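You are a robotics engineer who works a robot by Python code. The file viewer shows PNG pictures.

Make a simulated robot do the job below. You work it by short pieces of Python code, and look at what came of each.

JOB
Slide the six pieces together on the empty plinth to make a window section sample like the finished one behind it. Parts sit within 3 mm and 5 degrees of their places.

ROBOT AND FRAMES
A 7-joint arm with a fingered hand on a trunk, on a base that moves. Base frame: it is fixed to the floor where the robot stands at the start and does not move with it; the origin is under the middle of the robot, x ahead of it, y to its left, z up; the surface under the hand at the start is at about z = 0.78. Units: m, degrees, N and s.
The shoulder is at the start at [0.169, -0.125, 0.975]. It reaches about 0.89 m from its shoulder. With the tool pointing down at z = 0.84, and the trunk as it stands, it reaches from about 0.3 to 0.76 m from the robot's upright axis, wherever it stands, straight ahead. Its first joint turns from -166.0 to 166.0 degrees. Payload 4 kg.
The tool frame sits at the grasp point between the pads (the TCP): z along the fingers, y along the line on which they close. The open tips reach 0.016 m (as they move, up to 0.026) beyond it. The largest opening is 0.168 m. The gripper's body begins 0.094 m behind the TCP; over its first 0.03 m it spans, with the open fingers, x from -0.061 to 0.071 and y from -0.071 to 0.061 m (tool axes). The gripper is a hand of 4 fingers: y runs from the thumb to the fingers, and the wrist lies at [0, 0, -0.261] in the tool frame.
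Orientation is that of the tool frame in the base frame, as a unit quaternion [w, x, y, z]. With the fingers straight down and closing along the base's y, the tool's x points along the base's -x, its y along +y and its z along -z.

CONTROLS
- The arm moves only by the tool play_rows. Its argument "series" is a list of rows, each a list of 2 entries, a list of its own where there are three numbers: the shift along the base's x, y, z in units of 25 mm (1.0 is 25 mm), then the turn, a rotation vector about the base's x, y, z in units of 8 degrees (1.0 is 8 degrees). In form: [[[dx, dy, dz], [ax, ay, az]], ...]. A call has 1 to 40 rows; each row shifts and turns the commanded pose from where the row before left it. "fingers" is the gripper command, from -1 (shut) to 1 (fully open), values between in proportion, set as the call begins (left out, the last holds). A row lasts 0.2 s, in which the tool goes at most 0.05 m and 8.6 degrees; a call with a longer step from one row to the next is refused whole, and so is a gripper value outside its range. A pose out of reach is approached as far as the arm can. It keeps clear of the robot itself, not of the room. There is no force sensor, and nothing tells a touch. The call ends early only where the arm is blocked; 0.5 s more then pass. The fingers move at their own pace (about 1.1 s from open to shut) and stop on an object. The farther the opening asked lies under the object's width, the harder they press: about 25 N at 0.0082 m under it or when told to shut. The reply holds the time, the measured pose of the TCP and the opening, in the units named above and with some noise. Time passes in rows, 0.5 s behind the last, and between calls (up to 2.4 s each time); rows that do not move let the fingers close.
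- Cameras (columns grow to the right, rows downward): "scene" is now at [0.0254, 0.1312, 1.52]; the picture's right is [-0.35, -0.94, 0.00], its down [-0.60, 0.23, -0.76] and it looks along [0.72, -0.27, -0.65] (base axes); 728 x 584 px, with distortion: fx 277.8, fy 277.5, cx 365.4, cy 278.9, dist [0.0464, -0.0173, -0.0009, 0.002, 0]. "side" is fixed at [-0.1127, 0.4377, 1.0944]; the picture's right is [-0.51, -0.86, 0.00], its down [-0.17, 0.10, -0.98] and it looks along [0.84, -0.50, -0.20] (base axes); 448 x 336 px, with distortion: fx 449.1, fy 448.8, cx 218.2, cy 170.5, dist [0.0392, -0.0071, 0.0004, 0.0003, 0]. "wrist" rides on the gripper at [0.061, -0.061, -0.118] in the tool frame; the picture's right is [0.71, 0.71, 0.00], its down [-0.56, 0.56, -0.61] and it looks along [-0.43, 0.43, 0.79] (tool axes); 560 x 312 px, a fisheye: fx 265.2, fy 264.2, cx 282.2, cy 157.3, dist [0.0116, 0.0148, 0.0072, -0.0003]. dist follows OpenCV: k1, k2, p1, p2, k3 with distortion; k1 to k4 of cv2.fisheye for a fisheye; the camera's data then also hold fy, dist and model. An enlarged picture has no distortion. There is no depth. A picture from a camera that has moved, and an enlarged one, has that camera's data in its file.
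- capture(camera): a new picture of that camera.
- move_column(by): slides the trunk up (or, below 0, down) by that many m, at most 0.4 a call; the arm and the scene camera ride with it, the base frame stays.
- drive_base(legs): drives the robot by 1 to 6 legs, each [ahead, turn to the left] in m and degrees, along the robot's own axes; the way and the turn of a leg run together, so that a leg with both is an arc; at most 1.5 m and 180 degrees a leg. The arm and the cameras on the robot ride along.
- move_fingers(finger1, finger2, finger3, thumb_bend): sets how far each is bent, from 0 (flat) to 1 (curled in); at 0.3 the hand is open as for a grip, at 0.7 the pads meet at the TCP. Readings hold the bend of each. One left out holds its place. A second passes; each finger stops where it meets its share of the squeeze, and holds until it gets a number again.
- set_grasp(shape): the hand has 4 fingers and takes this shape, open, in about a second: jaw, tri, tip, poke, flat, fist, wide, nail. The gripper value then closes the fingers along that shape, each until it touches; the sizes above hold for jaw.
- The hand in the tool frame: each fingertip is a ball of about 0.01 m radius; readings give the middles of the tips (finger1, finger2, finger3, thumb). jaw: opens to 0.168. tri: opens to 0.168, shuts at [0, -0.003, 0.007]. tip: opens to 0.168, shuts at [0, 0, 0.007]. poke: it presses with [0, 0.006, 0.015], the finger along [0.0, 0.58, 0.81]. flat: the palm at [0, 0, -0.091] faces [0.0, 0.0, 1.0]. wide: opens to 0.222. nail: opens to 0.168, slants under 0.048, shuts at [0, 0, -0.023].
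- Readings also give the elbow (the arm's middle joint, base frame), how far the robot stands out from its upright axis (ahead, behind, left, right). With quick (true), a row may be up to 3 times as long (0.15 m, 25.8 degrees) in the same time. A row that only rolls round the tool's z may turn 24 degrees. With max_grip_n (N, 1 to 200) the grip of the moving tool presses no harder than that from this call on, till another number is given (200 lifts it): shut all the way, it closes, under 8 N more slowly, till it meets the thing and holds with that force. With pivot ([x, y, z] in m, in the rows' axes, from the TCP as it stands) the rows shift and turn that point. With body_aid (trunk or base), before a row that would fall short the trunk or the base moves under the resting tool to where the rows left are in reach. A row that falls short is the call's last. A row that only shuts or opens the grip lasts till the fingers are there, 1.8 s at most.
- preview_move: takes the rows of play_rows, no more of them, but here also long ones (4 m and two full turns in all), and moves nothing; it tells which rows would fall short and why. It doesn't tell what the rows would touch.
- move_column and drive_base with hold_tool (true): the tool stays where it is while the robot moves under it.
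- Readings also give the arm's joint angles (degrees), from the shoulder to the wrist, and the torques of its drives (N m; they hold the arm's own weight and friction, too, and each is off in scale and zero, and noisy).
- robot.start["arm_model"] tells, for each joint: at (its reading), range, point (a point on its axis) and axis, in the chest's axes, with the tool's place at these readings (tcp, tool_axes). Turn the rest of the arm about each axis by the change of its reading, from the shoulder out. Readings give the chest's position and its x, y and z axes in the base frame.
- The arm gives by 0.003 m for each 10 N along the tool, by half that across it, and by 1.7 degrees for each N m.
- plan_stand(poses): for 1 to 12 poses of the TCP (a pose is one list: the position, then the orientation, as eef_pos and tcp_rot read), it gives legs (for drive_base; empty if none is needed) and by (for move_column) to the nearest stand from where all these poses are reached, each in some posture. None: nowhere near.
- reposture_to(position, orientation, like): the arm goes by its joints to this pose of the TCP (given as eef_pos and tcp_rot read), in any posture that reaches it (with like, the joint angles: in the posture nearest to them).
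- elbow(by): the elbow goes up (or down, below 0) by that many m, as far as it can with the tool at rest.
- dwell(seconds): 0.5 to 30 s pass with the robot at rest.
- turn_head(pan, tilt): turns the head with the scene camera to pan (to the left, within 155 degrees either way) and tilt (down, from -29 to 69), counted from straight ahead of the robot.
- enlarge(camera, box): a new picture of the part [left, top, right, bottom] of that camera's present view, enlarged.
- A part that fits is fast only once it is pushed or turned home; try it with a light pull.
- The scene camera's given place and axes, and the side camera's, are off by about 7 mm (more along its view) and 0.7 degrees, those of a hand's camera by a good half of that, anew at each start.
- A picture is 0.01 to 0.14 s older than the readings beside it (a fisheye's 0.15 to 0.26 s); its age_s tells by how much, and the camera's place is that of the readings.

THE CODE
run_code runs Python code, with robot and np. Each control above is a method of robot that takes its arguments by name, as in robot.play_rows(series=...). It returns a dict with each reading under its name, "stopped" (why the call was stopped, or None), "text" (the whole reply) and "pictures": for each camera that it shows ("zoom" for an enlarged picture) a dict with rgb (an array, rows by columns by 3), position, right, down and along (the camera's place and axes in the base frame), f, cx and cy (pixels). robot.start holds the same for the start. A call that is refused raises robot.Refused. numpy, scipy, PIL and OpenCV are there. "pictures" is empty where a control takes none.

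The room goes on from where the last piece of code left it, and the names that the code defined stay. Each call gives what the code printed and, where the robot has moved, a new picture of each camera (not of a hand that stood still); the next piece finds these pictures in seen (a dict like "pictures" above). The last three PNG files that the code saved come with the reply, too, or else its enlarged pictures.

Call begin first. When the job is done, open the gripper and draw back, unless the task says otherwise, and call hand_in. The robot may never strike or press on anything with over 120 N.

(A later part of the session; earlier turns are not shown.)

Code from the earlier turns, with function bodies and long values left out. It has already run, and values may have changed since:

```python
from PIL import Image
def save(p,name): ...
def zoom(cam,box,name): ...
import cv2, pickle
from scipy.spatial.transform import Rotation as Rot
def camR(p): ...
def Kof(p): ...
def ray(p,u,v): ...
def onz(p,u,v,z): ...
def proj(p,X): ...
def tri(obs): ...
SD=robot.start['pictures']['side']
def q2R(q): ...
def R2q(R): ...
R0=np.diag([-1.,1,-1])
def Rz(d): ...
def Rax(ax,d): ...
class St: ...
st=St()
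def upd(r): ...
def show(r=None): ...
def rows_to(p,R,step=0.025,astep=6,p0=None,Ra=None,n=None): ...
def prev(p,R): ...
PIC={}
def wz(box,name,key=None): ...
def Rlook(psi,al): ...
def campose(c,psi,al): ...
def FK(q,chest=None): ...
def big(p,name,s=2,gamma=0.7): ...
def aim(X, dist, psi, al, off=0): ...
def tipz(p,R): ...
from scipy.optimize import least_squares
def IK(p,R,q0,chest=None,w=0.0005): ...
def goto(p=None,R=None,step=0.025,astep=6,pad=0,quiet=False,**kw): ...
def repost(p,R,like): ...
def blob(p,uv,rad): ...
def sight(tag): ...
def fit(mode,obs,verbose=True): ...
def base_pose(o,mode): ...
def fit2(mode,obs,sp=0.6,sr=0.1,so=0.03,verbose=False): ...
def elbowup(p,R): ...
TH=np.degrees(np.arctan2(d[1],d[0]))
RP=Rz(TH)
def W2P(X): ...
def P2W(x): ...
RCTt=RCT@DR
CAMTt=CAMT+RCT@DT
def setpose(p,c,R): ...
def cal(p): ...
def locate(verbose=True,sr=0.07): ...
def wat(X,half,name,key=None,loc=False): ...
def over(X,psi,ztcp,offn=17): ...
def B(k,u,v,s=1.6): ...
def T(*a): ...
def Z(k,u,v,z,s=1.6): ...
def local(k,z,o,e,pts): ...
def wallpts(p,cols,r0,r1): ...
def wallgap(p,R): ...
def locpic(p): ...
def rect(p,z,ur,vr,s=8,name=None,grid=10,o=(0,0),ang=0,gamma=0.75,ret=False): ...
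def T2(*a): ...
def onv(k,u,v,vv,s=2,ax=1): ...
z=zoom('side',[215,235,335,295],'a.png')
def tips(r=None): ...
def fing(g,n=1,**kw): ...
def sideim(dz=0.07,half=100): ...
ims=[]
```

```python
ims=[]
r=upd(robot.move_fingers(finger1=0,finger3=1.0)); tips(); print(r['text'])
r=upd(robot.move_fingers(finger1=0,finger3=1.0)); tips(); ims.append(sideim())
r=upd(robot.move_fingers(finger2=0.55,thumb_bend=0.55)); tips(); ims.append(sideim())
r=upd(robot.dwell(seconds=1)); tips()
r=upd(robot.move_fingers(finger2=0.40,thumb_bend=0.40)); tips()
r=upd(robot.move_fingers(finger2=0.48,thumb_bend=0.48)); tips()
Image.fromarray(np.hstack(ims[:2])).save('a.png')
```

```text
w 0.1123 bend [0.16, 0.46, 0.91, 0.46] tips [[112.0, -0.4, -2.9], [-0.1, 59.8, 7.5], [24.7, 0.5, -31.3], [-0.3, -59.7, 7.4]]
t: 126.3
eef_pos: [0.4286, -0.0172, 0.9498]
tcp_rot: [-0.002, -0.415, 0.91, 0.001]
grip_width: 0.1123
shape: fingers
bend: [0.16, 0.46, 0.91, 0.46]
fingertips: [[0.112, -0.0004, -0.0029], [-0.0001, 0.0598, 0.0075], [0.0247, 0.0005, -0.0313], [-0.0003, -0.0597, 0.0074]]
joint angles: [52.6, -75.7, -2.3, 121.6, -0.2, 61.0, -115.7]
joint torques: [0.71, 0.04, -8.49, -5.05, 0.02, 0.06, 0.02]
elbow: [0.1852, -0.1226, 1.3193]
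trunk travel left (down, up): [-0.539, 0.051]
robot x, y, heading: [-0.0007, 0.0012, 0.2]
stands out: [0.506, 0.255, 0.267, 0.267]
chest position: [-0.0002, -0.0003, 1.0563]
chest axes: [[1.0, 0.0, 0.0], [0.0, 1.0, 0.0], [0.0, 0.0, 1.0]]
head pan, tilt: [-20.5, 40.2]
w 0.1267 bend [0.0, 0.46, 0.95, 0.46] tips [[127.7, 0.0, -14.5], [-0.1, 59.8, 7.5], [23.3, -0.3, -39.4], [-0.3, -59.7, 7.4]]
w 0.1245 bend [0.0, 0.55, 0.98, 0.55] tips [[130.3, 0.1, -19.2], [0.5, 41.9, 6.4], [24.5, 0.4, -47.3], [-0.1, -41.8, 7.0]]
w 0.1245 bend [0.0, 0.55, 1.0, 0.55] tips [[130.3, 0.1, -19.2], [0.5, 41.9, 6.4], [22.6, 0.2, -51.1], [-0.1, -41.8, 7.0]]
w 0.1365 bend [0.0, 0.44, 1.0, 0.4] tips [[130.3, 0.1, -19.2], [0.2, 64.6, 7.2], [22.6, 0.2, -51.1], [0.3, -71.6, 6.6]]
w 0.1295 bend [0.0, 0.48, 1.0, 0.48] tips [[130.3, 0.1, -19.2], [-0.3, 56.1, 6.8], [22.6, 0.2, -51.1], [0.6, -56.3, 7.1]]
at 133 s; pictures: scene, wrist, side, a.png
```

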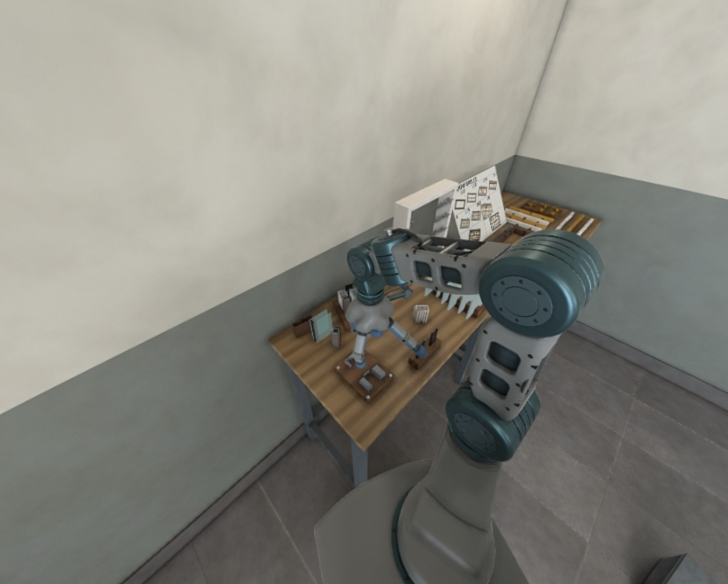

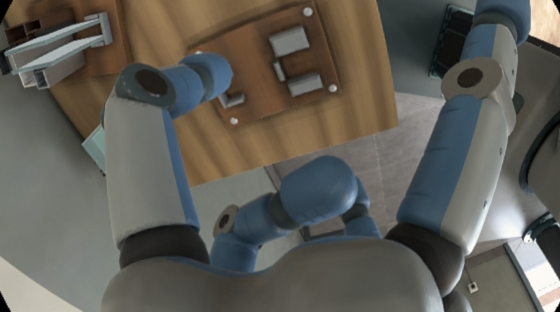

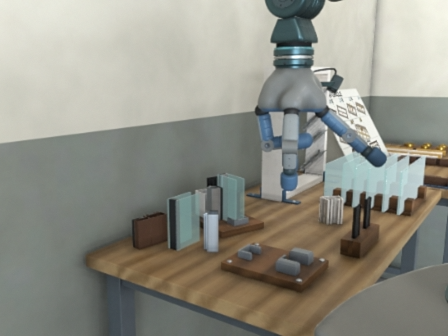

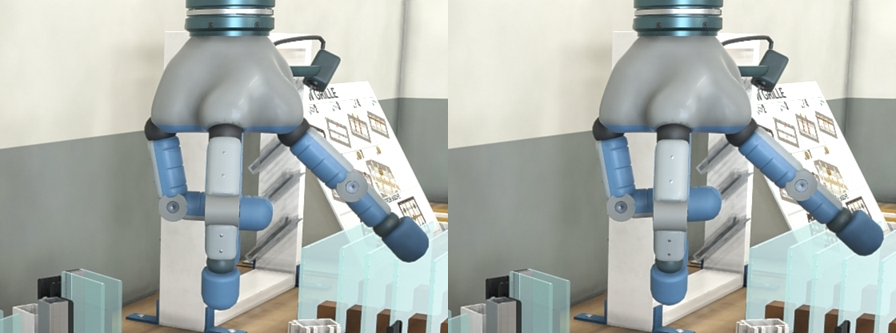

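```python
OFF=np.array([-1.5,-1.25,0.5])
def RPy(a): return Rz(TH+a)@R0        # tool yaw in the plinth frame: tool y along a+90
def gp(x,R=None,**kw): return goto(P2W(np.array(x,float)-OFF),R,**kw)
def here(): return W2P(st.p)+OFF
def bend(y): return 0.7-(y-10)/208
def mf(**kw):
    r=upd(robot.move_fingers(**{k:float(v) for k,v in kw.items()})); tips(); return r
def e2(a): return np.array([np.cos(np.radians(a)),np.sin(np.radians(a))])
mf(finger2=bend(36),thumb_bend=bend(36))
WC=np.array([14.75,-294.0]); WA=42.8
g=WC+1.8*e2(WA+90)
gp([-20,-100,190],RPy(-70),astep=8,quiet=True)
gp([*g,190],RPy(WA-180),astep=8,quiet=True)
gp([*g,100],pad=3)
p=wat(P2W([*WC,40]),55,'wh3')
```

```text
w 0.1234 bend [0.0, 0.55, 1.0, 0.57] tips [[130.3, 0.1, -19.2], [0.0, 40.5, 7.6], [22.6, 0.2, -51.1], [-0.7, -37.6, 7.1]]
t 140.6 pos [ 0.5806 -0.2666  0.8804] err mm [-0.3549  1.7075  0.9   ] rot err [0.03 0.16 0.08] w 0.1234 stopped None
  J [50.8, -32.6, 33.3, 87.0, 0.1, 59.8, 4.2] tq [0.89, 0.09, -17.18, -4.88, -0.16, 0.06, 0.03] chest [-0.0002, -0.0003, 1.0543]
at 141 s; pictures: scene, wrist, side, wh3.png
```

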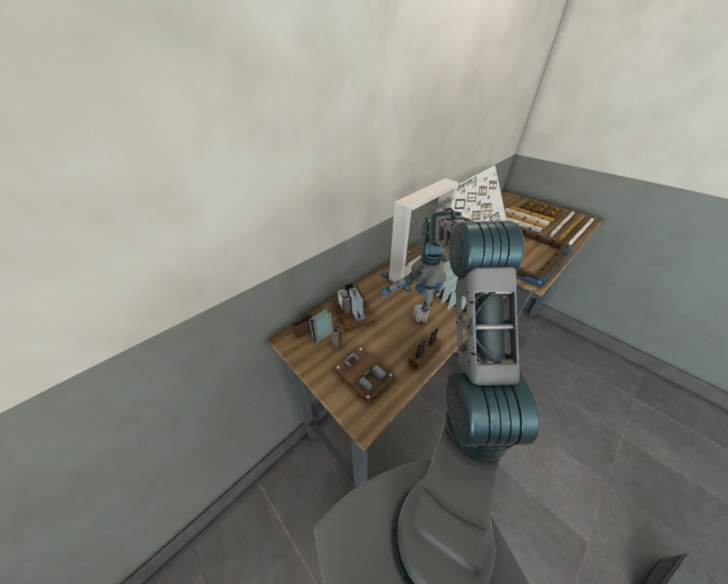

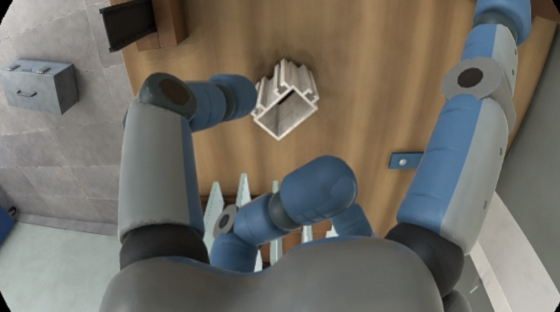

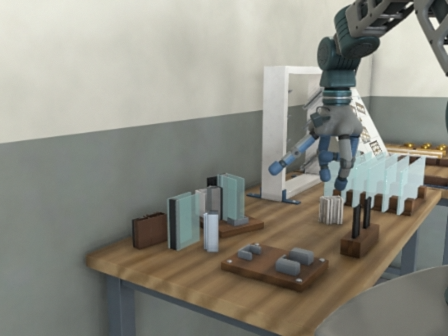

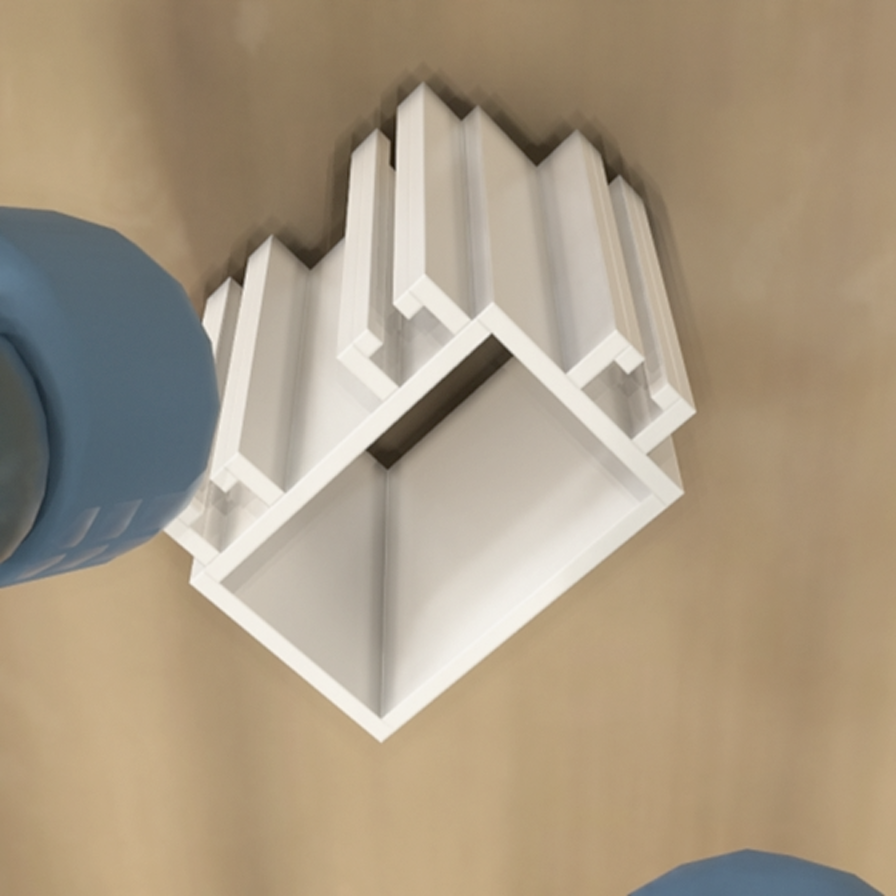

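```python
def fitpose(obs,x0,free=(0,1,2,3,4,5),prior=None,verbose=True,s=1.6):
    # obs: (key,u,v,modelpoint mm); pose in plinth coords: x,y,z,rx,ry,yaw
    x0=np.array(x0,float); free=list(free)
    def full(f): x=x0.copy(); x[free]=f; return x
    def res(f):
        x=full(f); R=poseR(x); out=[]
        for o in obs:
            k,u,v,m=o[:4]; p,uu,vv=B(k,u,v,PIC[k].get('s',s)); X=P2W(x[:3]+R@np.array(m,float))
            dep=(X-p['position'])@p['along']; out+=list((proj(p,X)[0]-[uu,vv])/p['f']*dep*1000)
        if prior is not None:
            for i,(mu,sd) in prior.items(): out.append((x[i]-mu)/sd*0.15)
        return np.array(out)
    r=least_squares(res,x0[free]); x=full(r.x)
    if verbose: print('pose',x.round(2),'res',np.linalg.norm(r.fun[:2*len(obs)].reshape(-1,2),axis=1).round(2))
    return x
def poseR(x): return Rot.from_rotvec(np.radians([x[3],x[4],0])).as_matrix()@Rz(x[5])
def whobs(k,L,Wd,H):
    l,w=L/2,Wd/2
    return [(k,190,581,(-l,w,H)),(k,492,303,(l,w,H)),(k,684,492,(l,-w,H)),(k,381,741,(-l,-w,H)),(k,477,105,(l,w,0)),(k,424,275,(l-2.5,w+6,H)),(k,421,82,(l-2.5,w+6,0)),(k,388,468,(-l+2,-w+2,0))]
for L,Wd,H in [(39.6,25.85,53),(39.6,25.85,54),(39.6,25.85,55),(40,26.1,55)]:
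    fitpose(whobs('wh3',L,Wd,H),[*WC,1,0,0,WA],free=(0,1,2,5))
cp=PIC['wh3']; Rt=camR(cp)@RCTt.T; t=cp['position']-Rt@CAMTt; print(W2P(t),here())
```

```text
pose [  13.63 -292.44    2.13    0.      0.     42.72] res [0.16 0.4  0.12 0.08 0.26 0.43 0.18 0.77]
pose [  13.62 -292.77    0.71    0.      0.     42.72] res [0.06 0.25 0.08 0.05 0.15 0.27 0.14 0.42]
pose [  13.62 -293.1    -0.71    0.      0.     42.72] res [0.04 0.1  0.18 0.05 0.05 0.13 0.15 0.08]
pose [  13.59 -293.81   -2.13    0.      0.     42.75] res [0.03 0.2  0.13 0.05 0.08 0.18 0.18 0.28]
[  14.6746 -289.6359  100.3372] [  13.527  -292.6793  100.    ]
at 141 s; pictures: none, as the robot has not moved
```

```python
p=robot.enlarge(camera='wrist',box=[170,20,400,250])['pictures']['zoom']
pt=setpose(p,CAMTt,RCTt)
im=cv2.resize((255*(p['rgb']/255.)**0.7).astype(np.uint8),None,fx=2,fy=2,interpolation=cv2.INTER_CUBIC)
for t in st.r['fingertips']:
    t=np.array(t); d=t-CAMTt; d/=np.linalg.norm(d); a=np.cross(d,[0,0,1]); a/=np.linalg.norm(a); b_=np.cross(d,a)
    for rr,col in ((0.01,(255,0,0)),(0.012,(255,255,0))):
        pts=proj(pt,[t+rr*(a*np.cos(h)+b_*np.sin(h)) for h in np.linspace(0,6.283,40)])*2+0.5
        cv2.polylines(im,[pts.round().astype(np.int32)],True,col,1)
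Image.fromarray(im).save('a.png')
```

```text
at 141 s; pictures: a.png
```

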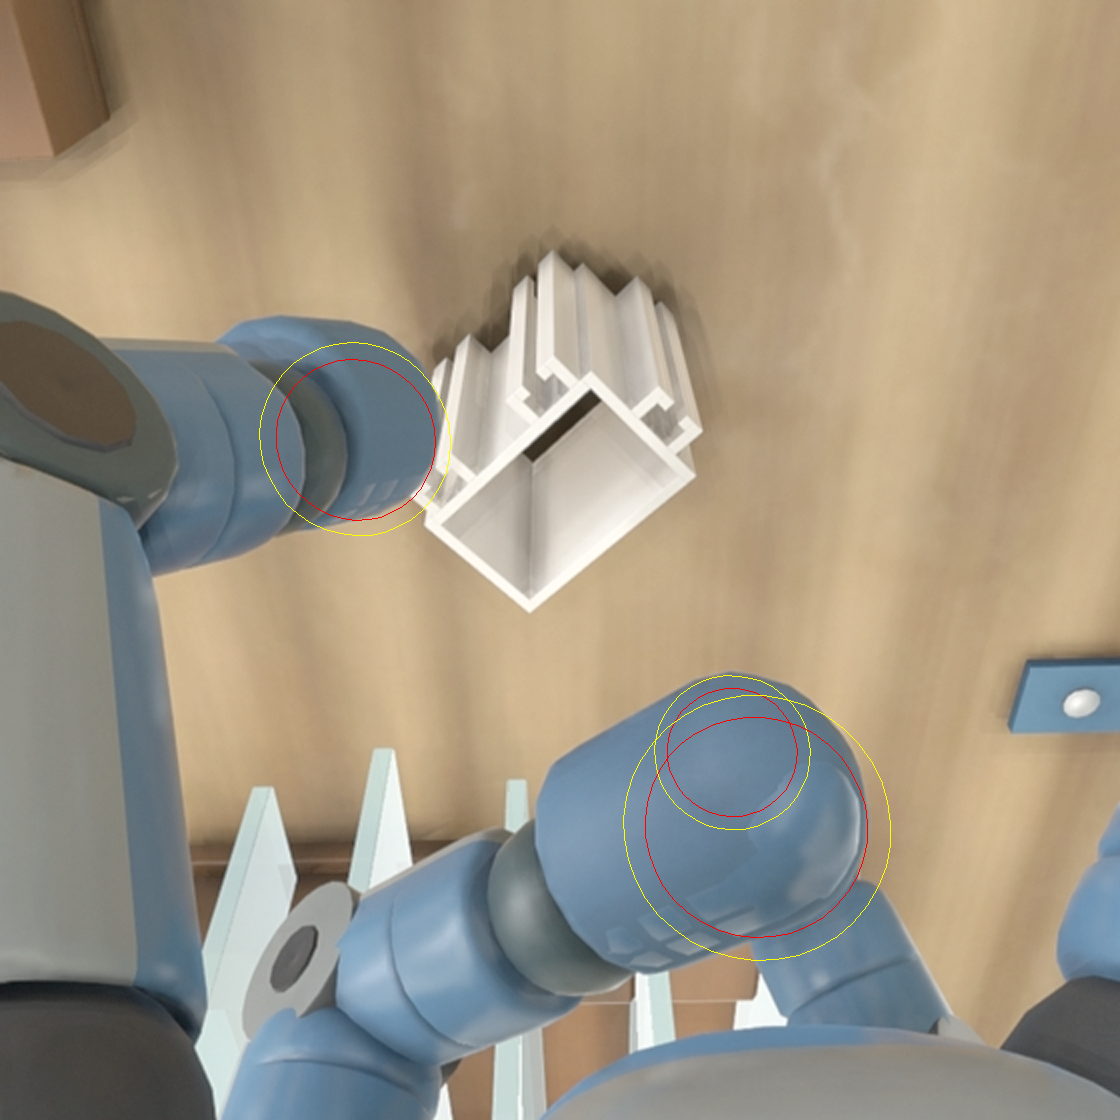

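```python
def camtcp(p=None):
    p=p or cal(robot.capture(camera='wrist')['pictures']['wrist']); Rt=camR(p)@RCTt.T; t=p['position']-Rt@CAMTt; return W2P(t),RP.T@Rt
def rel(d,R=None,**kw): return goto(st.p+RP@np.array(d,float)/1000,R,**kw)
rel([-1.8,-1.5,-25],quiet=True); rel([0,0,-26],step=0.008,pad=2)
print(camtcp()[0]); p=wat(P2W([*WC,35]),70,'wh4')
z=zoom('side',[300,165,370,235],'b.png')
```

```text
t 142.8 pos [ 0.5799 -0.2688  0.8268] err mm [-0.0401  1.6194 -1.7   ] rot err [0.03 0.16 0.08] w 0.1234 stopped None
  J [50.9, -32.4, 38.6, 89.4, 0.1, 52.1, 3.9] tq [0.99, -0.29, -17.38, -4.46, -0.11, -0.02, 0.04] chest [-0.0002, -0.0003, 1.0543]
[  12.1205 -291.9835   48.9762]
at 143 s; pictures: scene, wrist, side, wh4.png, b.png
```

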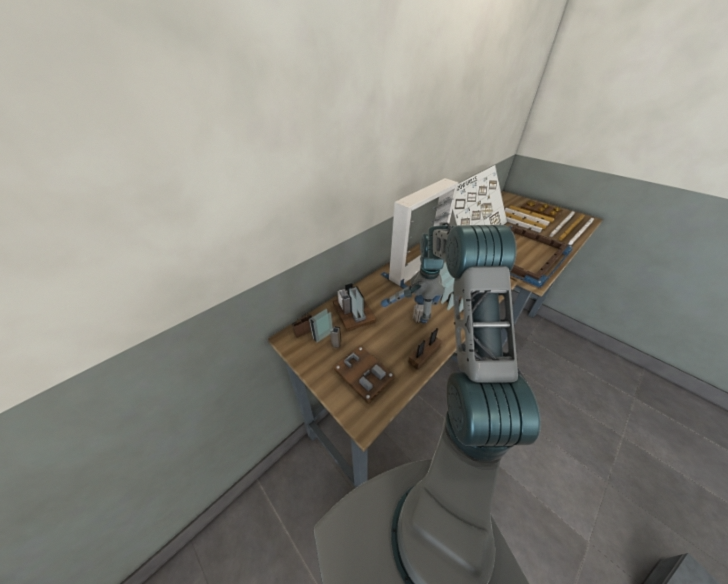

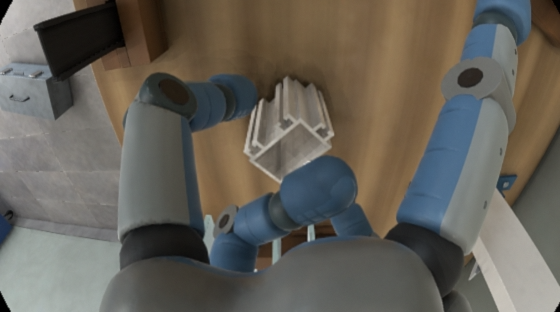

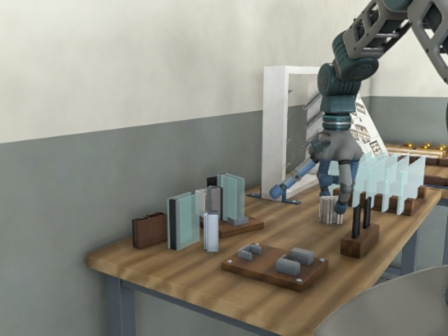

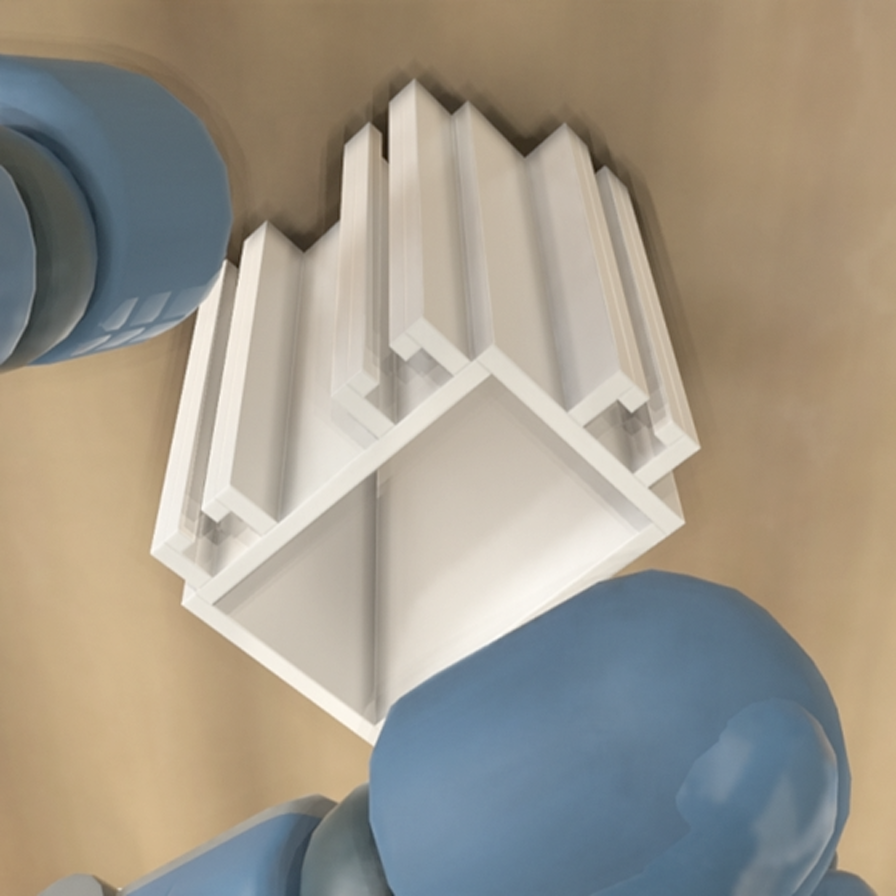

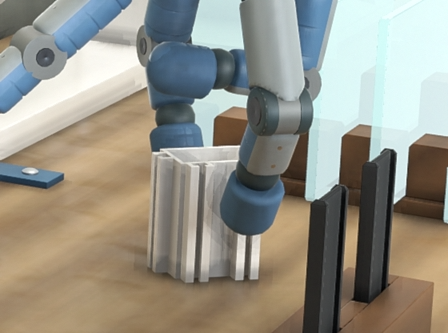

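```python
l,w,H=19.8,12.92,55
WM=dict(Bt=(-l,w,H),Ct=(l,w,H),Dt=(l,-w,H),At=(-l,-w,H),Cb=(l,w,0),St=(l-2.5,w+6,H),Sb=(l-2.5,w+6,0),Tt=(l+6,w-9.45,H),Tb=(l+6,w-9.45,0),S1t=(-l+2.5,w+6,H),S2b=(-l+13.3,w+6,0),S2t=(-l+13.3,w+6,H),T2t=(l+6,w-20.3,H))
def ob(k,M,**kw): return [(k,*uv,M[n]) for n,uv in kw.items()]
x=fitpose(ob('wh4',WM,Bt=(181,603),Ct=(493,344),Dt=(685,522),Cb=(467,100),St=(421,316),Sb=(413,78),Tt=(622,369),Tb=(565,122),S1t=(150,552),S2b=(266,221)),[*WC,1,0,0,WA],free=(0,1,2,5))
print(camtcp(PIC['wh4'])[0])
mf(finger2=0.60,thumb_bend=0.60)
mf(finger2=0.67,thumb_bend=0.67); upd(robot.dwell(seconds=1)); tips()
p=wat(P2W([*WC,35]),70,'wh5')
z=zoom('side',[300,165,370,235],'b.png')
```

```text
pose [  13.34 -293.12   -1.15    0.      0.     42.66] res [0.15 0.02 0.1  0.04 0.12 0.08 0.17 0.16 0.1  0.28]
[  12.1205 -291.9835   48.9762]
w 0.1217 bend [0.0, 0.6, 1.0, 0.6] tips [[130.3, 0.1, -19.2], [0.4, 31.8, 7.0], [22.6, 0.2, -51.1], [0.1, -30.9, 7.5]]
w 0.1195 bend [0.0, 0.61, 1.0, 0.67] tips [[130.3, 0.1, -19.2], [0.4, 27.3, 8.9], [22.6, 0.2, -51.1], [-0.7, -16.2, 8.3]]
w 0.1187 bend [0.0, 0.6, 1.0, 0.67] tips [[130.3, 0.1, -19.2], [-0.3, 29.2, 10.6], [22.6, 0.2, -51.1], [0.2, -13.9, 6.0]]
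at 146 s; pictures: scene, wrist, side, wh5.png, b.png
```

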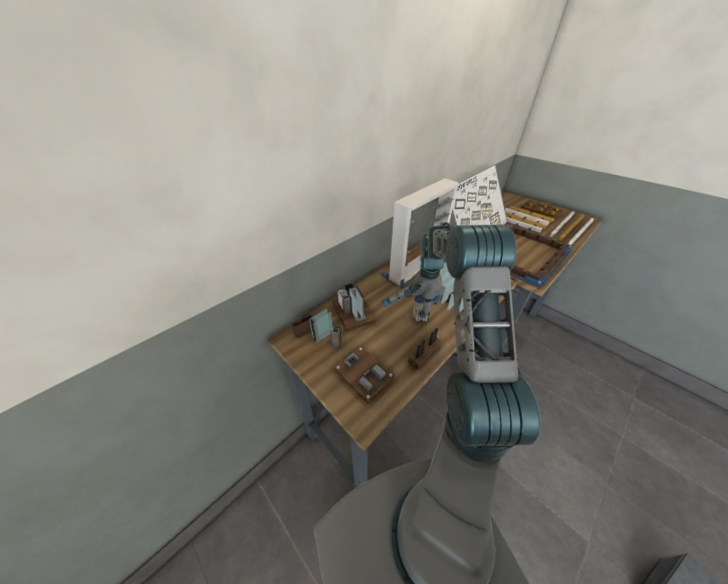

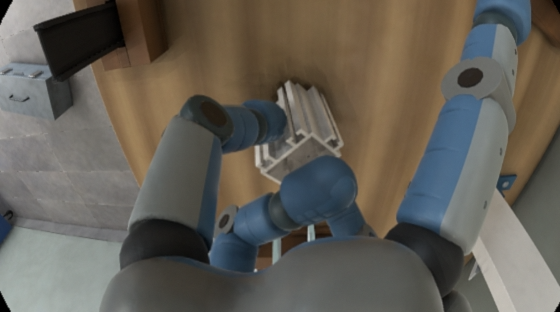

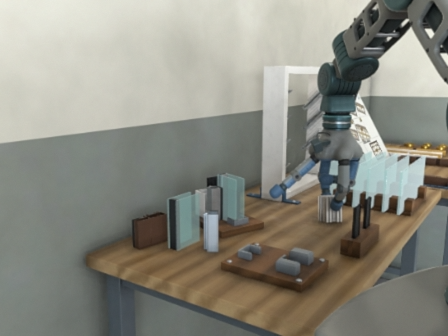

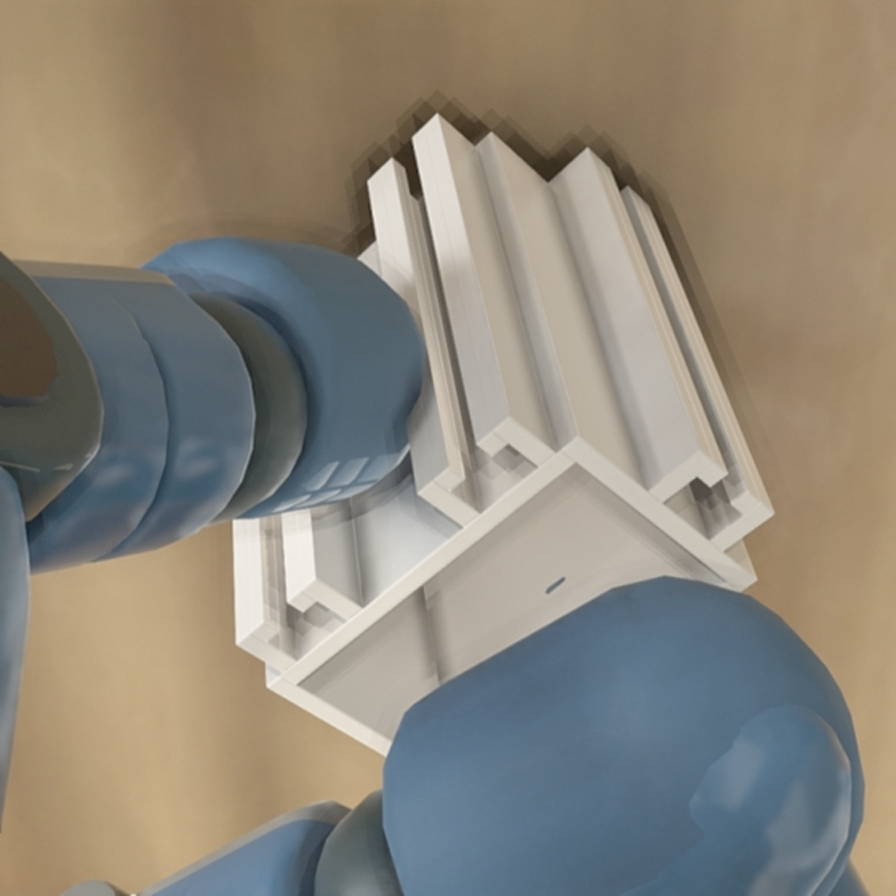

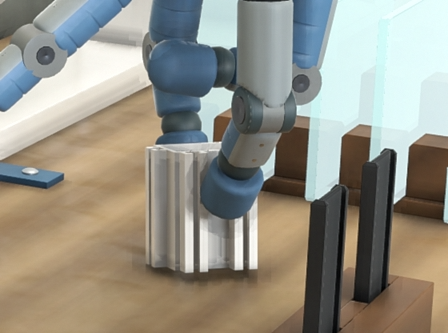

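```python
x=fitpose(ob('wh5',WM,Bt=(266,685),Ct=(578,437),Dt=(757,580),Cb=(491,132),St=(508,416),Sb=(437,113),Tt=(701,449),Tb=(587,148),S1t=(236,644)),[*WC,1,0,0,WA])
mf(finger2=0.63,thumb_bend=0.63); upd(robot.dwell(seconds=1)); tips()
p=wat(P2W([*WC,35]),70,'wh6')
z=zoom('side',[300,165,370,235],'b.png')
```

```text
pose [  15.36 -295.1     0.84    5.32    5.08   43.46] res [0.11 0.15 0.04 0.02 0.05 0.03 0.13 0.05 0.07]
w 0.1205 bend [0.0, 0.63, 1.0, 0.63] tips [[130.3, 0.1, -19.2], [0.1, 24.2, 5.4], [22.6, 0.2, -51.1], [0.1, -23.7, 7.3]]
w 0.1197 bend [0.0, 0.63, 1.0, 0.63] tips [[130.3, 0.1, -19.2], [-0.5, 24.2, 7.2], [22.6, 0.2, -51.1], [0.4, -22.7, 5.4]]
at 148 s; pictures: scene, wrist, side, wh6.png, b.png
```

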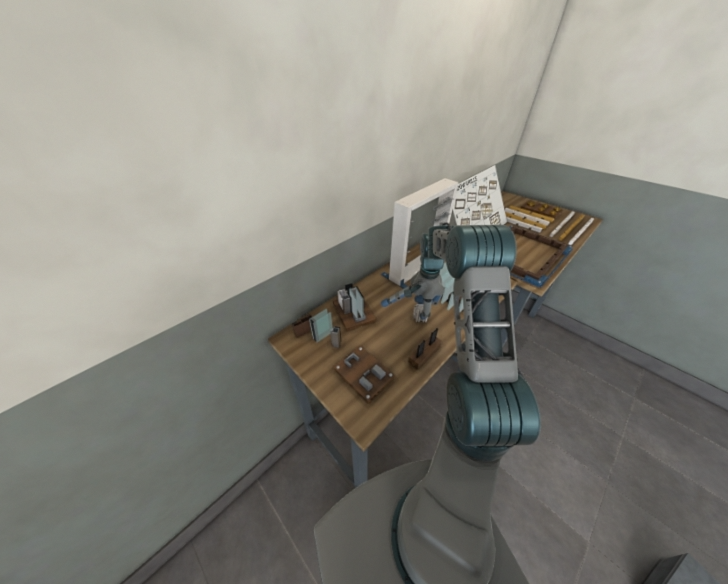

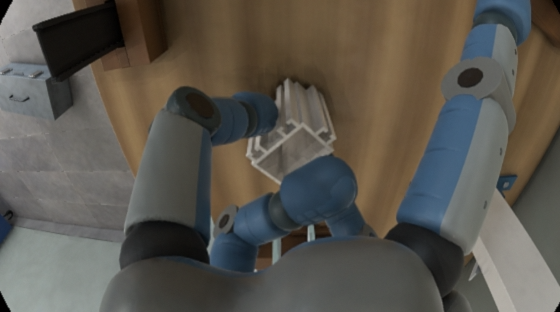

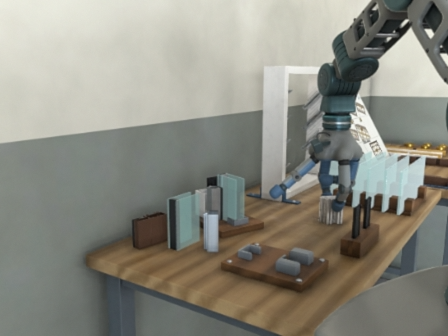

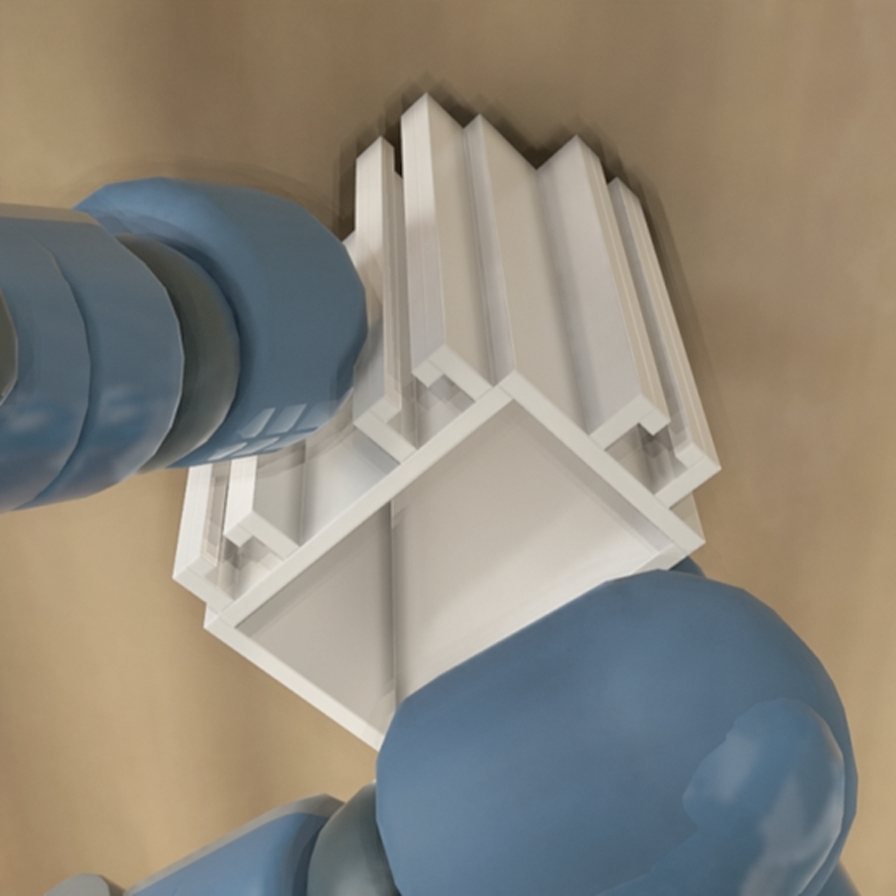

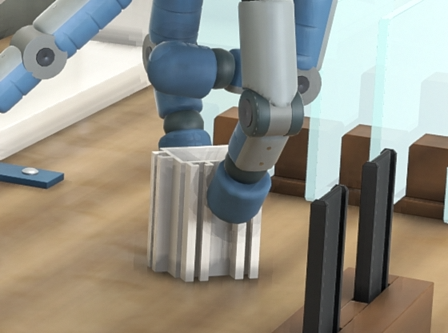

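```python
x=fitpose(ob('wh6',WM,Bt=(203,627),Ct=(514,370),Dt=(706,542),Cb=(480,114),St=(444,344),Sb=(426,92),Tt=(642,392),Tb=(577,135),S1t=(172,577)),[*WC,1,0,0,WA])
def inhand(x,p):
    t,Rt=camtcp(p); return Rt.T@(x[:3]-t), Rt.T@poseR(x)
def fromhand(ih,t,Rt):
    R=Rt@ih[1]; z=R[:,2]; ax=np.cross([0,0,1],z); s_=np.linalg.norm(ax); rv=ax/max(s_,1e-12)*np.arcsin(s_)
    Ry=Rot.from_rotvec(rv).as_matrix().T@R
    return np.r_[t+Rt@ih[0],np.degrees(rv[:2]),np.degrees(np.arctan2(Ry[1,0],Ry[0,0]))]
IH=inhand(x,PIC['wh6']); print(IH[0])
def draw(p,M,x,name,edges=None,s=1.6,gamma=0.75):
    im=cv2.resize((255*(p['rgb']/255.)**gamma).astype(np.uint8),None,fx=s,fy=s,interpolation=cv2.INTER_CUBIC); R=poseR(x)
    for n,m in M.items():
        uv=(proj(p,P2W(x[:3]+R@np.array(m,float)))[0]+0.5)*s-0.5; cv2.circle(im,tuple(int(v) for v in (uv*16).round()),40,(255,0,0),1,cv2.LINE_AA,4)
    Image.fromarray(im).save(name+'.png')
rel([0,0,15],step=0.005,pad=2); tips()
p=wat(P2W([*WC,50]),70,'wh7'); draw(p,WM,fromhand(IH,*camtcp(p)),'wh7')
z=zoom('side',[300,160,370,230],'b.png')
```

```text
pose [  14.64 -294.79   -0.41    0.43    0.67   42.99] res [0.06 0.11 0.08 0.02 0.1  0.02 0.11 0.03 0.02]
[-0.1042  3.1147 48.9038]
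t 149.8 pos [ 0.5803 -0.2686  0.8444] err mm [0.3599 1.8194 0.9   ] rot err [0.03 0.16 0.08] w 0.1202 stopped None
  J [50.8, -32.1, 36.8, 89.1, 0.1, 54.2, 3.8] tq [0.7, -0.04, -16.83, -4.76, -0.05, 0.17, 0.05] chest [-0.0002, -0.0003, 1.0543]
w 0.1202 bend [0.0, 0.64, 1.0, 0.61] tips [[130.3, 0.1, -19.2], [0.1, 23.1, 6.8], [22.6, 0.2, -51.1], [0.1, -24.8, 5.4]]
at 150 s; pictures: scene, wrist, side, wh7.png, b.png
```

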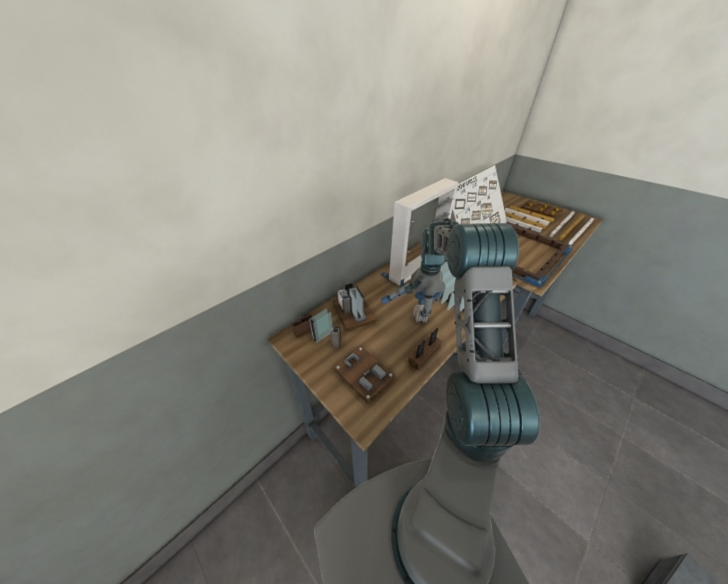

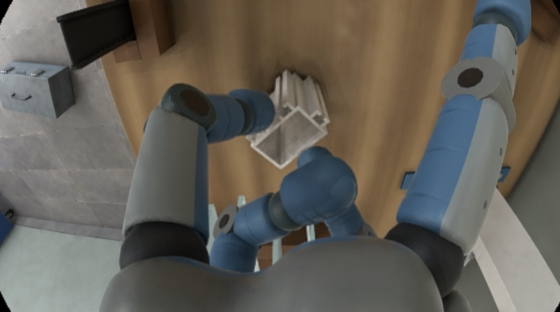

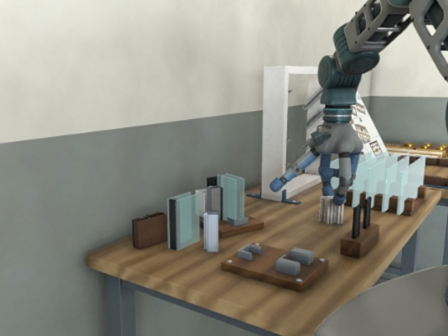

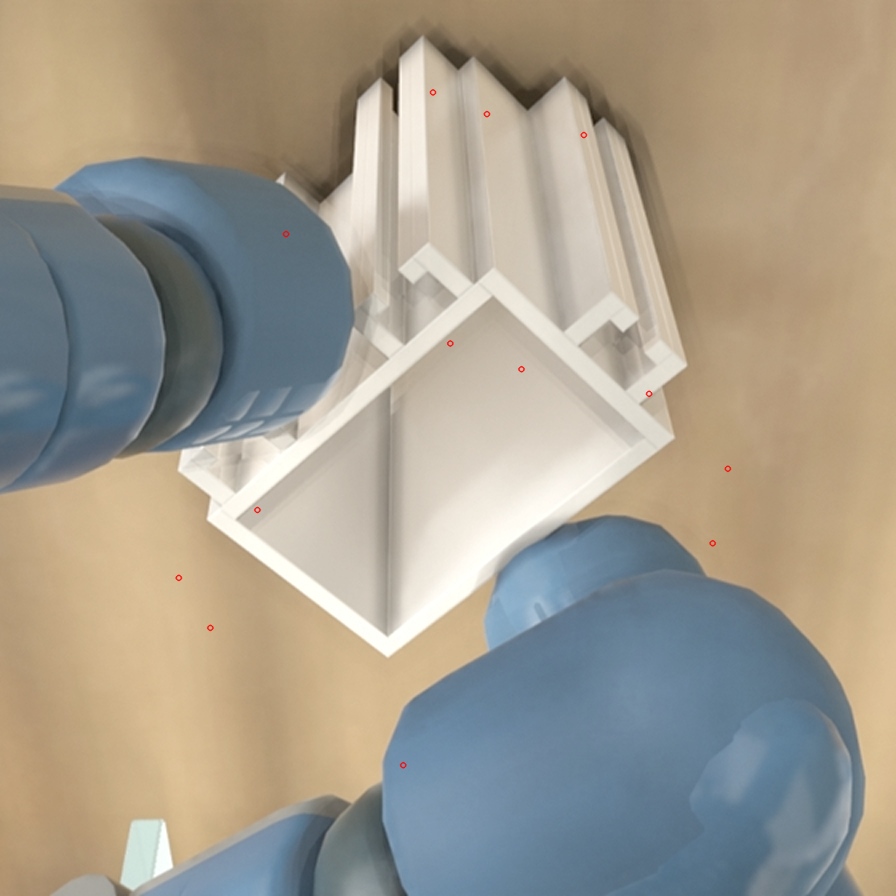

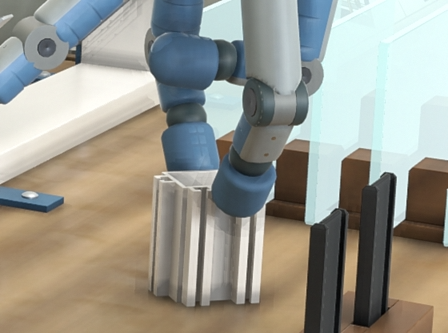

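```python
mf(finger2=0.595,thumb_bend=0.595)
rel([0.6,-0.7,-16],step=0.005,pad=2)
mf(finger2=0.62,thumb_bend=0.62)
mf(finger2=0.642,thumb_bend=0.642); upd(robot.dwell(seconds=1)); tips()
p=wat(P2W([*WC,35]),70,'wh8')
rel([0,0,10],step=0.004,pad=2); tips()
p=wat(P2W([*WC,45]),70,'wh9')
z=zoom('side',[300,160,370,230],'b.png')
```

```text
w 0.1222 bend [0.0, 0.6, 1.0, 0.58] tips [[130.3, 0.1, -19.2], [-0.1, 31.6, 6.5], [22.6, 0.2, -51.1], [0.2, -33.3, 6.1]]
t 152.0 pos [ 0.581  -0.2695  0.8273] err mm [ 0.2235  1.3071 -0.2   ] rot err [0.03 0.16 0.08] w 0.1222 stopped None
  J [52.9, -34.8, 39.4, 88.1, 0.1, 52.6, 4.4] tq [0.91, 0.01, -17.12, -4.44, -0.14, -0.03, 0.02] chest [-0.0003, -0.0002, 1.0547]
w 0.1209 bend [0.0, 0.62, 1.0, 0.62] tips [[130.3, 0.1, -19.2], [0.2, 25.8, 7.6], [22.6, 0.2, -51.1], [0.0, -25.6, 6.9]]
w 0.1202 bend [0.0, 0.64, 1.0, 0.64] tips [[130.3, 0.1, -19.2], [0.4, 23.5, 6.5], [22.6, 0.2, -51.1], [-0.5, -22.0, 7.5]]
w 0.1202 bend [0.0, 0.64, 1.0, 0.64] tips [[130.3, 0.1, -19.2], [0.4, 23.5, 6.5], [22.6, 0.2, -51.1], [-0.5, -22.0, 7.5]]
t 156.3 pos [ 0.5813 -0.2679  0.8354] err mm [ 0.5235  2.9071 -2.1   ] rot err [0.03 0.16 0.08] w 0.1202 stopped None
  J [52.7, -34.7, 38.3, 88.0, 0.1, 53.9, 4.5] tq [0.49, -0.01, -17.41, -5.08, -0.04, 0.1, 0.03] chest [-0.0002, -0.0003, 1.0547]
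w 0.1202 bend [0.0, 0.64, 1.0, 0.64] tips [[130.3, 0.1, -19.2], [0.4, 23.5, 6.5], [22.6, 0.2, -51.1], [-0.5, -22.0, 7.5]]
at 156 s; pictures: scene, wrist, side, wh8.png, wh9.png, b.png
```

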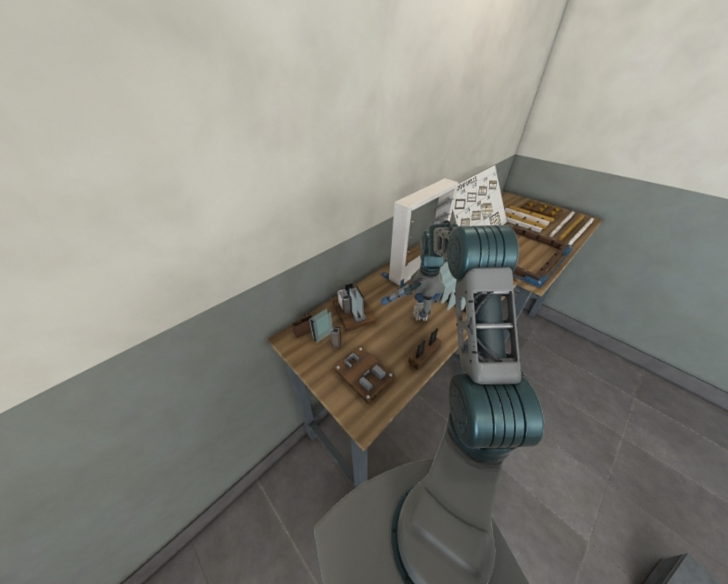

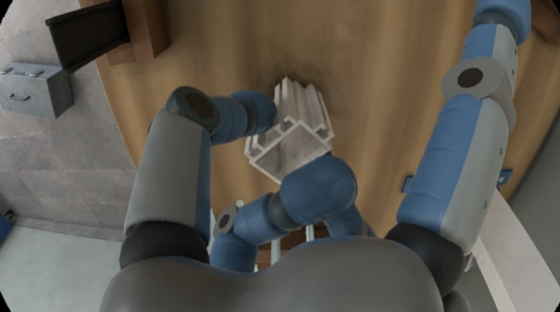

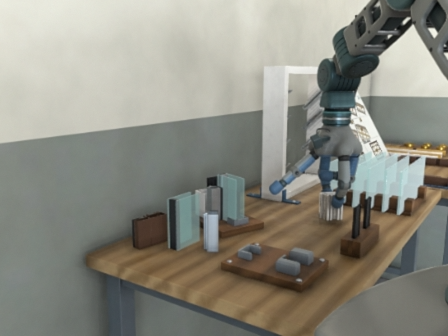

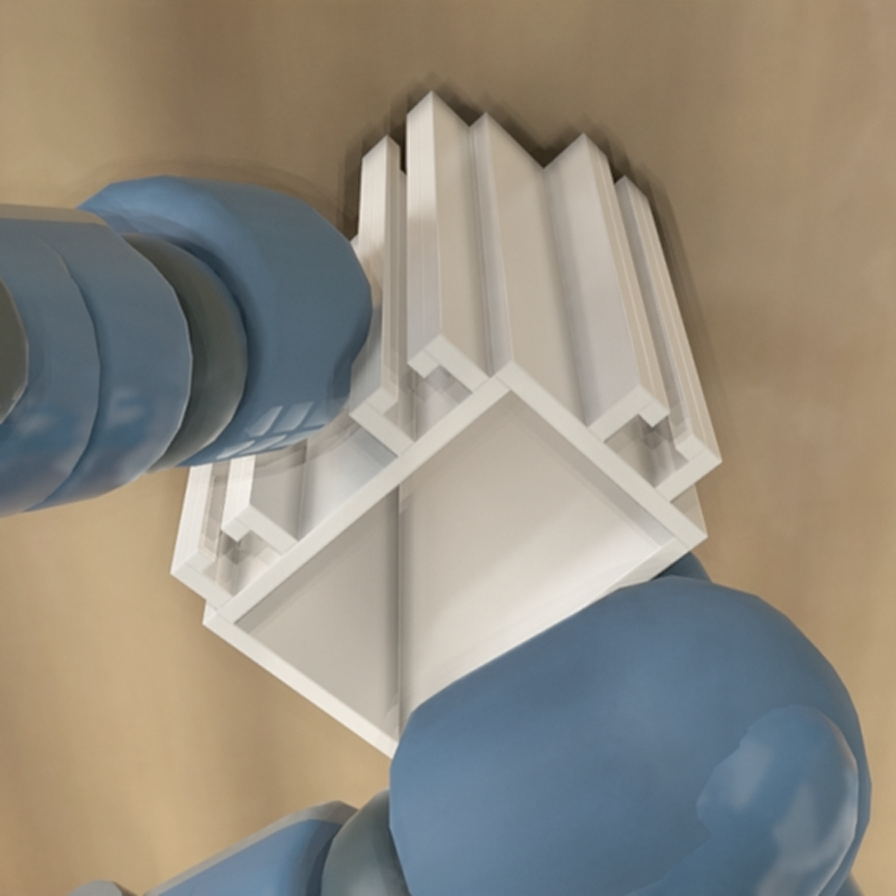

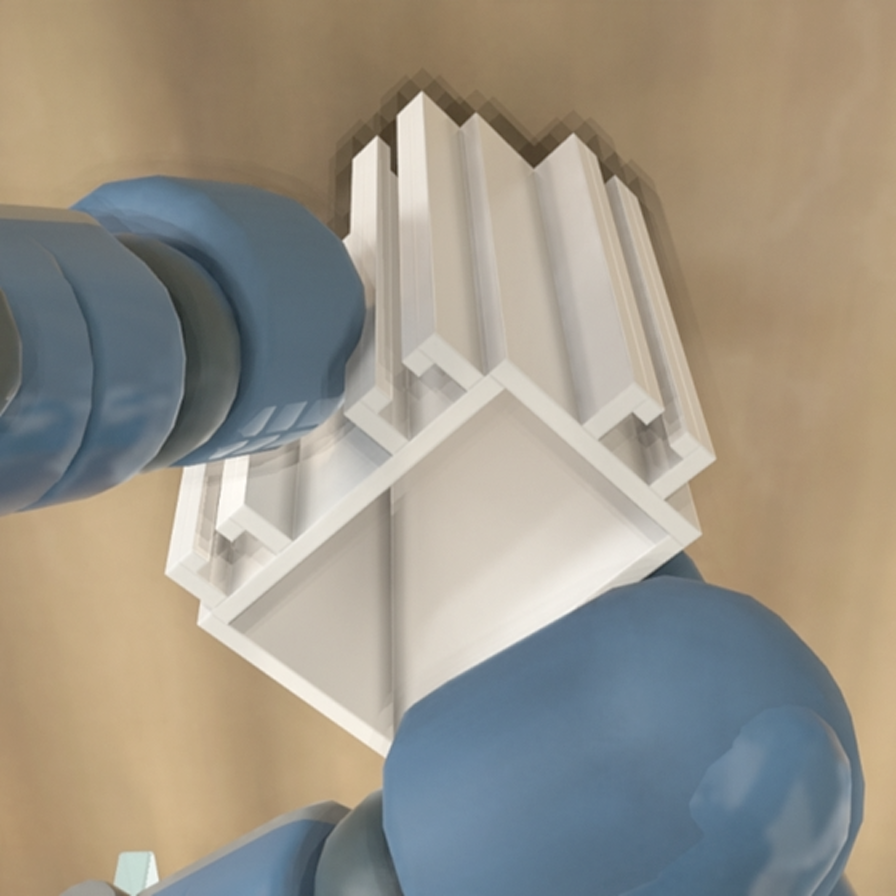

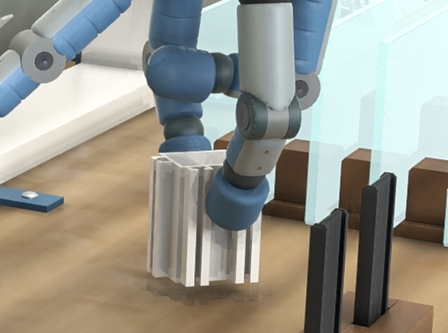

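```python
x=fitpose(ob('wh9',WM,Bt=(197,624),Ct=(506,359),Dt=(702,535),Cb=(475,113),St=(437,332),Sb=(421,91),Tt=(636,382),Tb=(574,133),S1t=(164,572)),[*WC,10,0,0,WA])
IH=inhand(x,PIC['wh9']); print(IH[0])
rel([0,0,100],step=0.015,quiet=True)
WT=np.array([-34.2,-24.0])
gp([*(WT+[0,2]),160],RPy(-180),step=0.02,astep=4,quiet=True)
gp([*(WT+[0,2]),88],step=0.012,pad=3); tips()
locate()
p=wat(P2W([*WT,60]),75,'wh10',loc=True); x=fromhand(IH,*camtcp(p)); print(x); draw(p,WM,x,'wh10')
z=zoom('side',[265,195,345,275],'b.png')
```

```text
pose [  14.09 -294.85    8.84   -0.33    0.72   43.2 ] res [0.03 0.14 0.03 0.08 0.14 0.04 0.05 0.12 0.07]
[-0.2966  1.6673 48.6277]
t 163.5 pos [ 0.426  -0.0398  0.8672] err mm [ 0.8438  2.0744 -0.3   ] rot err [-0.25  0.06  0.18] w 0.1202 stopped None
  J [41.0, -57.3, -0.7, 138.9, 0.2, 41.9, 81.5] tq [0.95, 0.32, -7.48, -4.34, -0.34, -0.11, -0.03] chest [-0.0004, 0.0003, 1.0557]
w 0.1202 bend [0.0, 0.64, 1.0, 0.64] tips [[130.3, 0.1, -19.2], [0.3, 22.1, 7.3], [22.6, 0.2, -51.1], [-0.5, -22.0, 7.5]]
n 2 tcpP [-32.21 -19.65  87.2 ] true-cmd [ 0.49  1.1  -0.3 ] rot [-0.17 -0.02  0.17] corr [ 0.89  0.54 -0.86  0.05 -0.07 -0.01] res 0.1
[-32.4857 -21.4667  38.58    -0.039    0.5572   0.4852]
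at 164 s; pictures: scene, wrist, side, wh10.png, b.png
```

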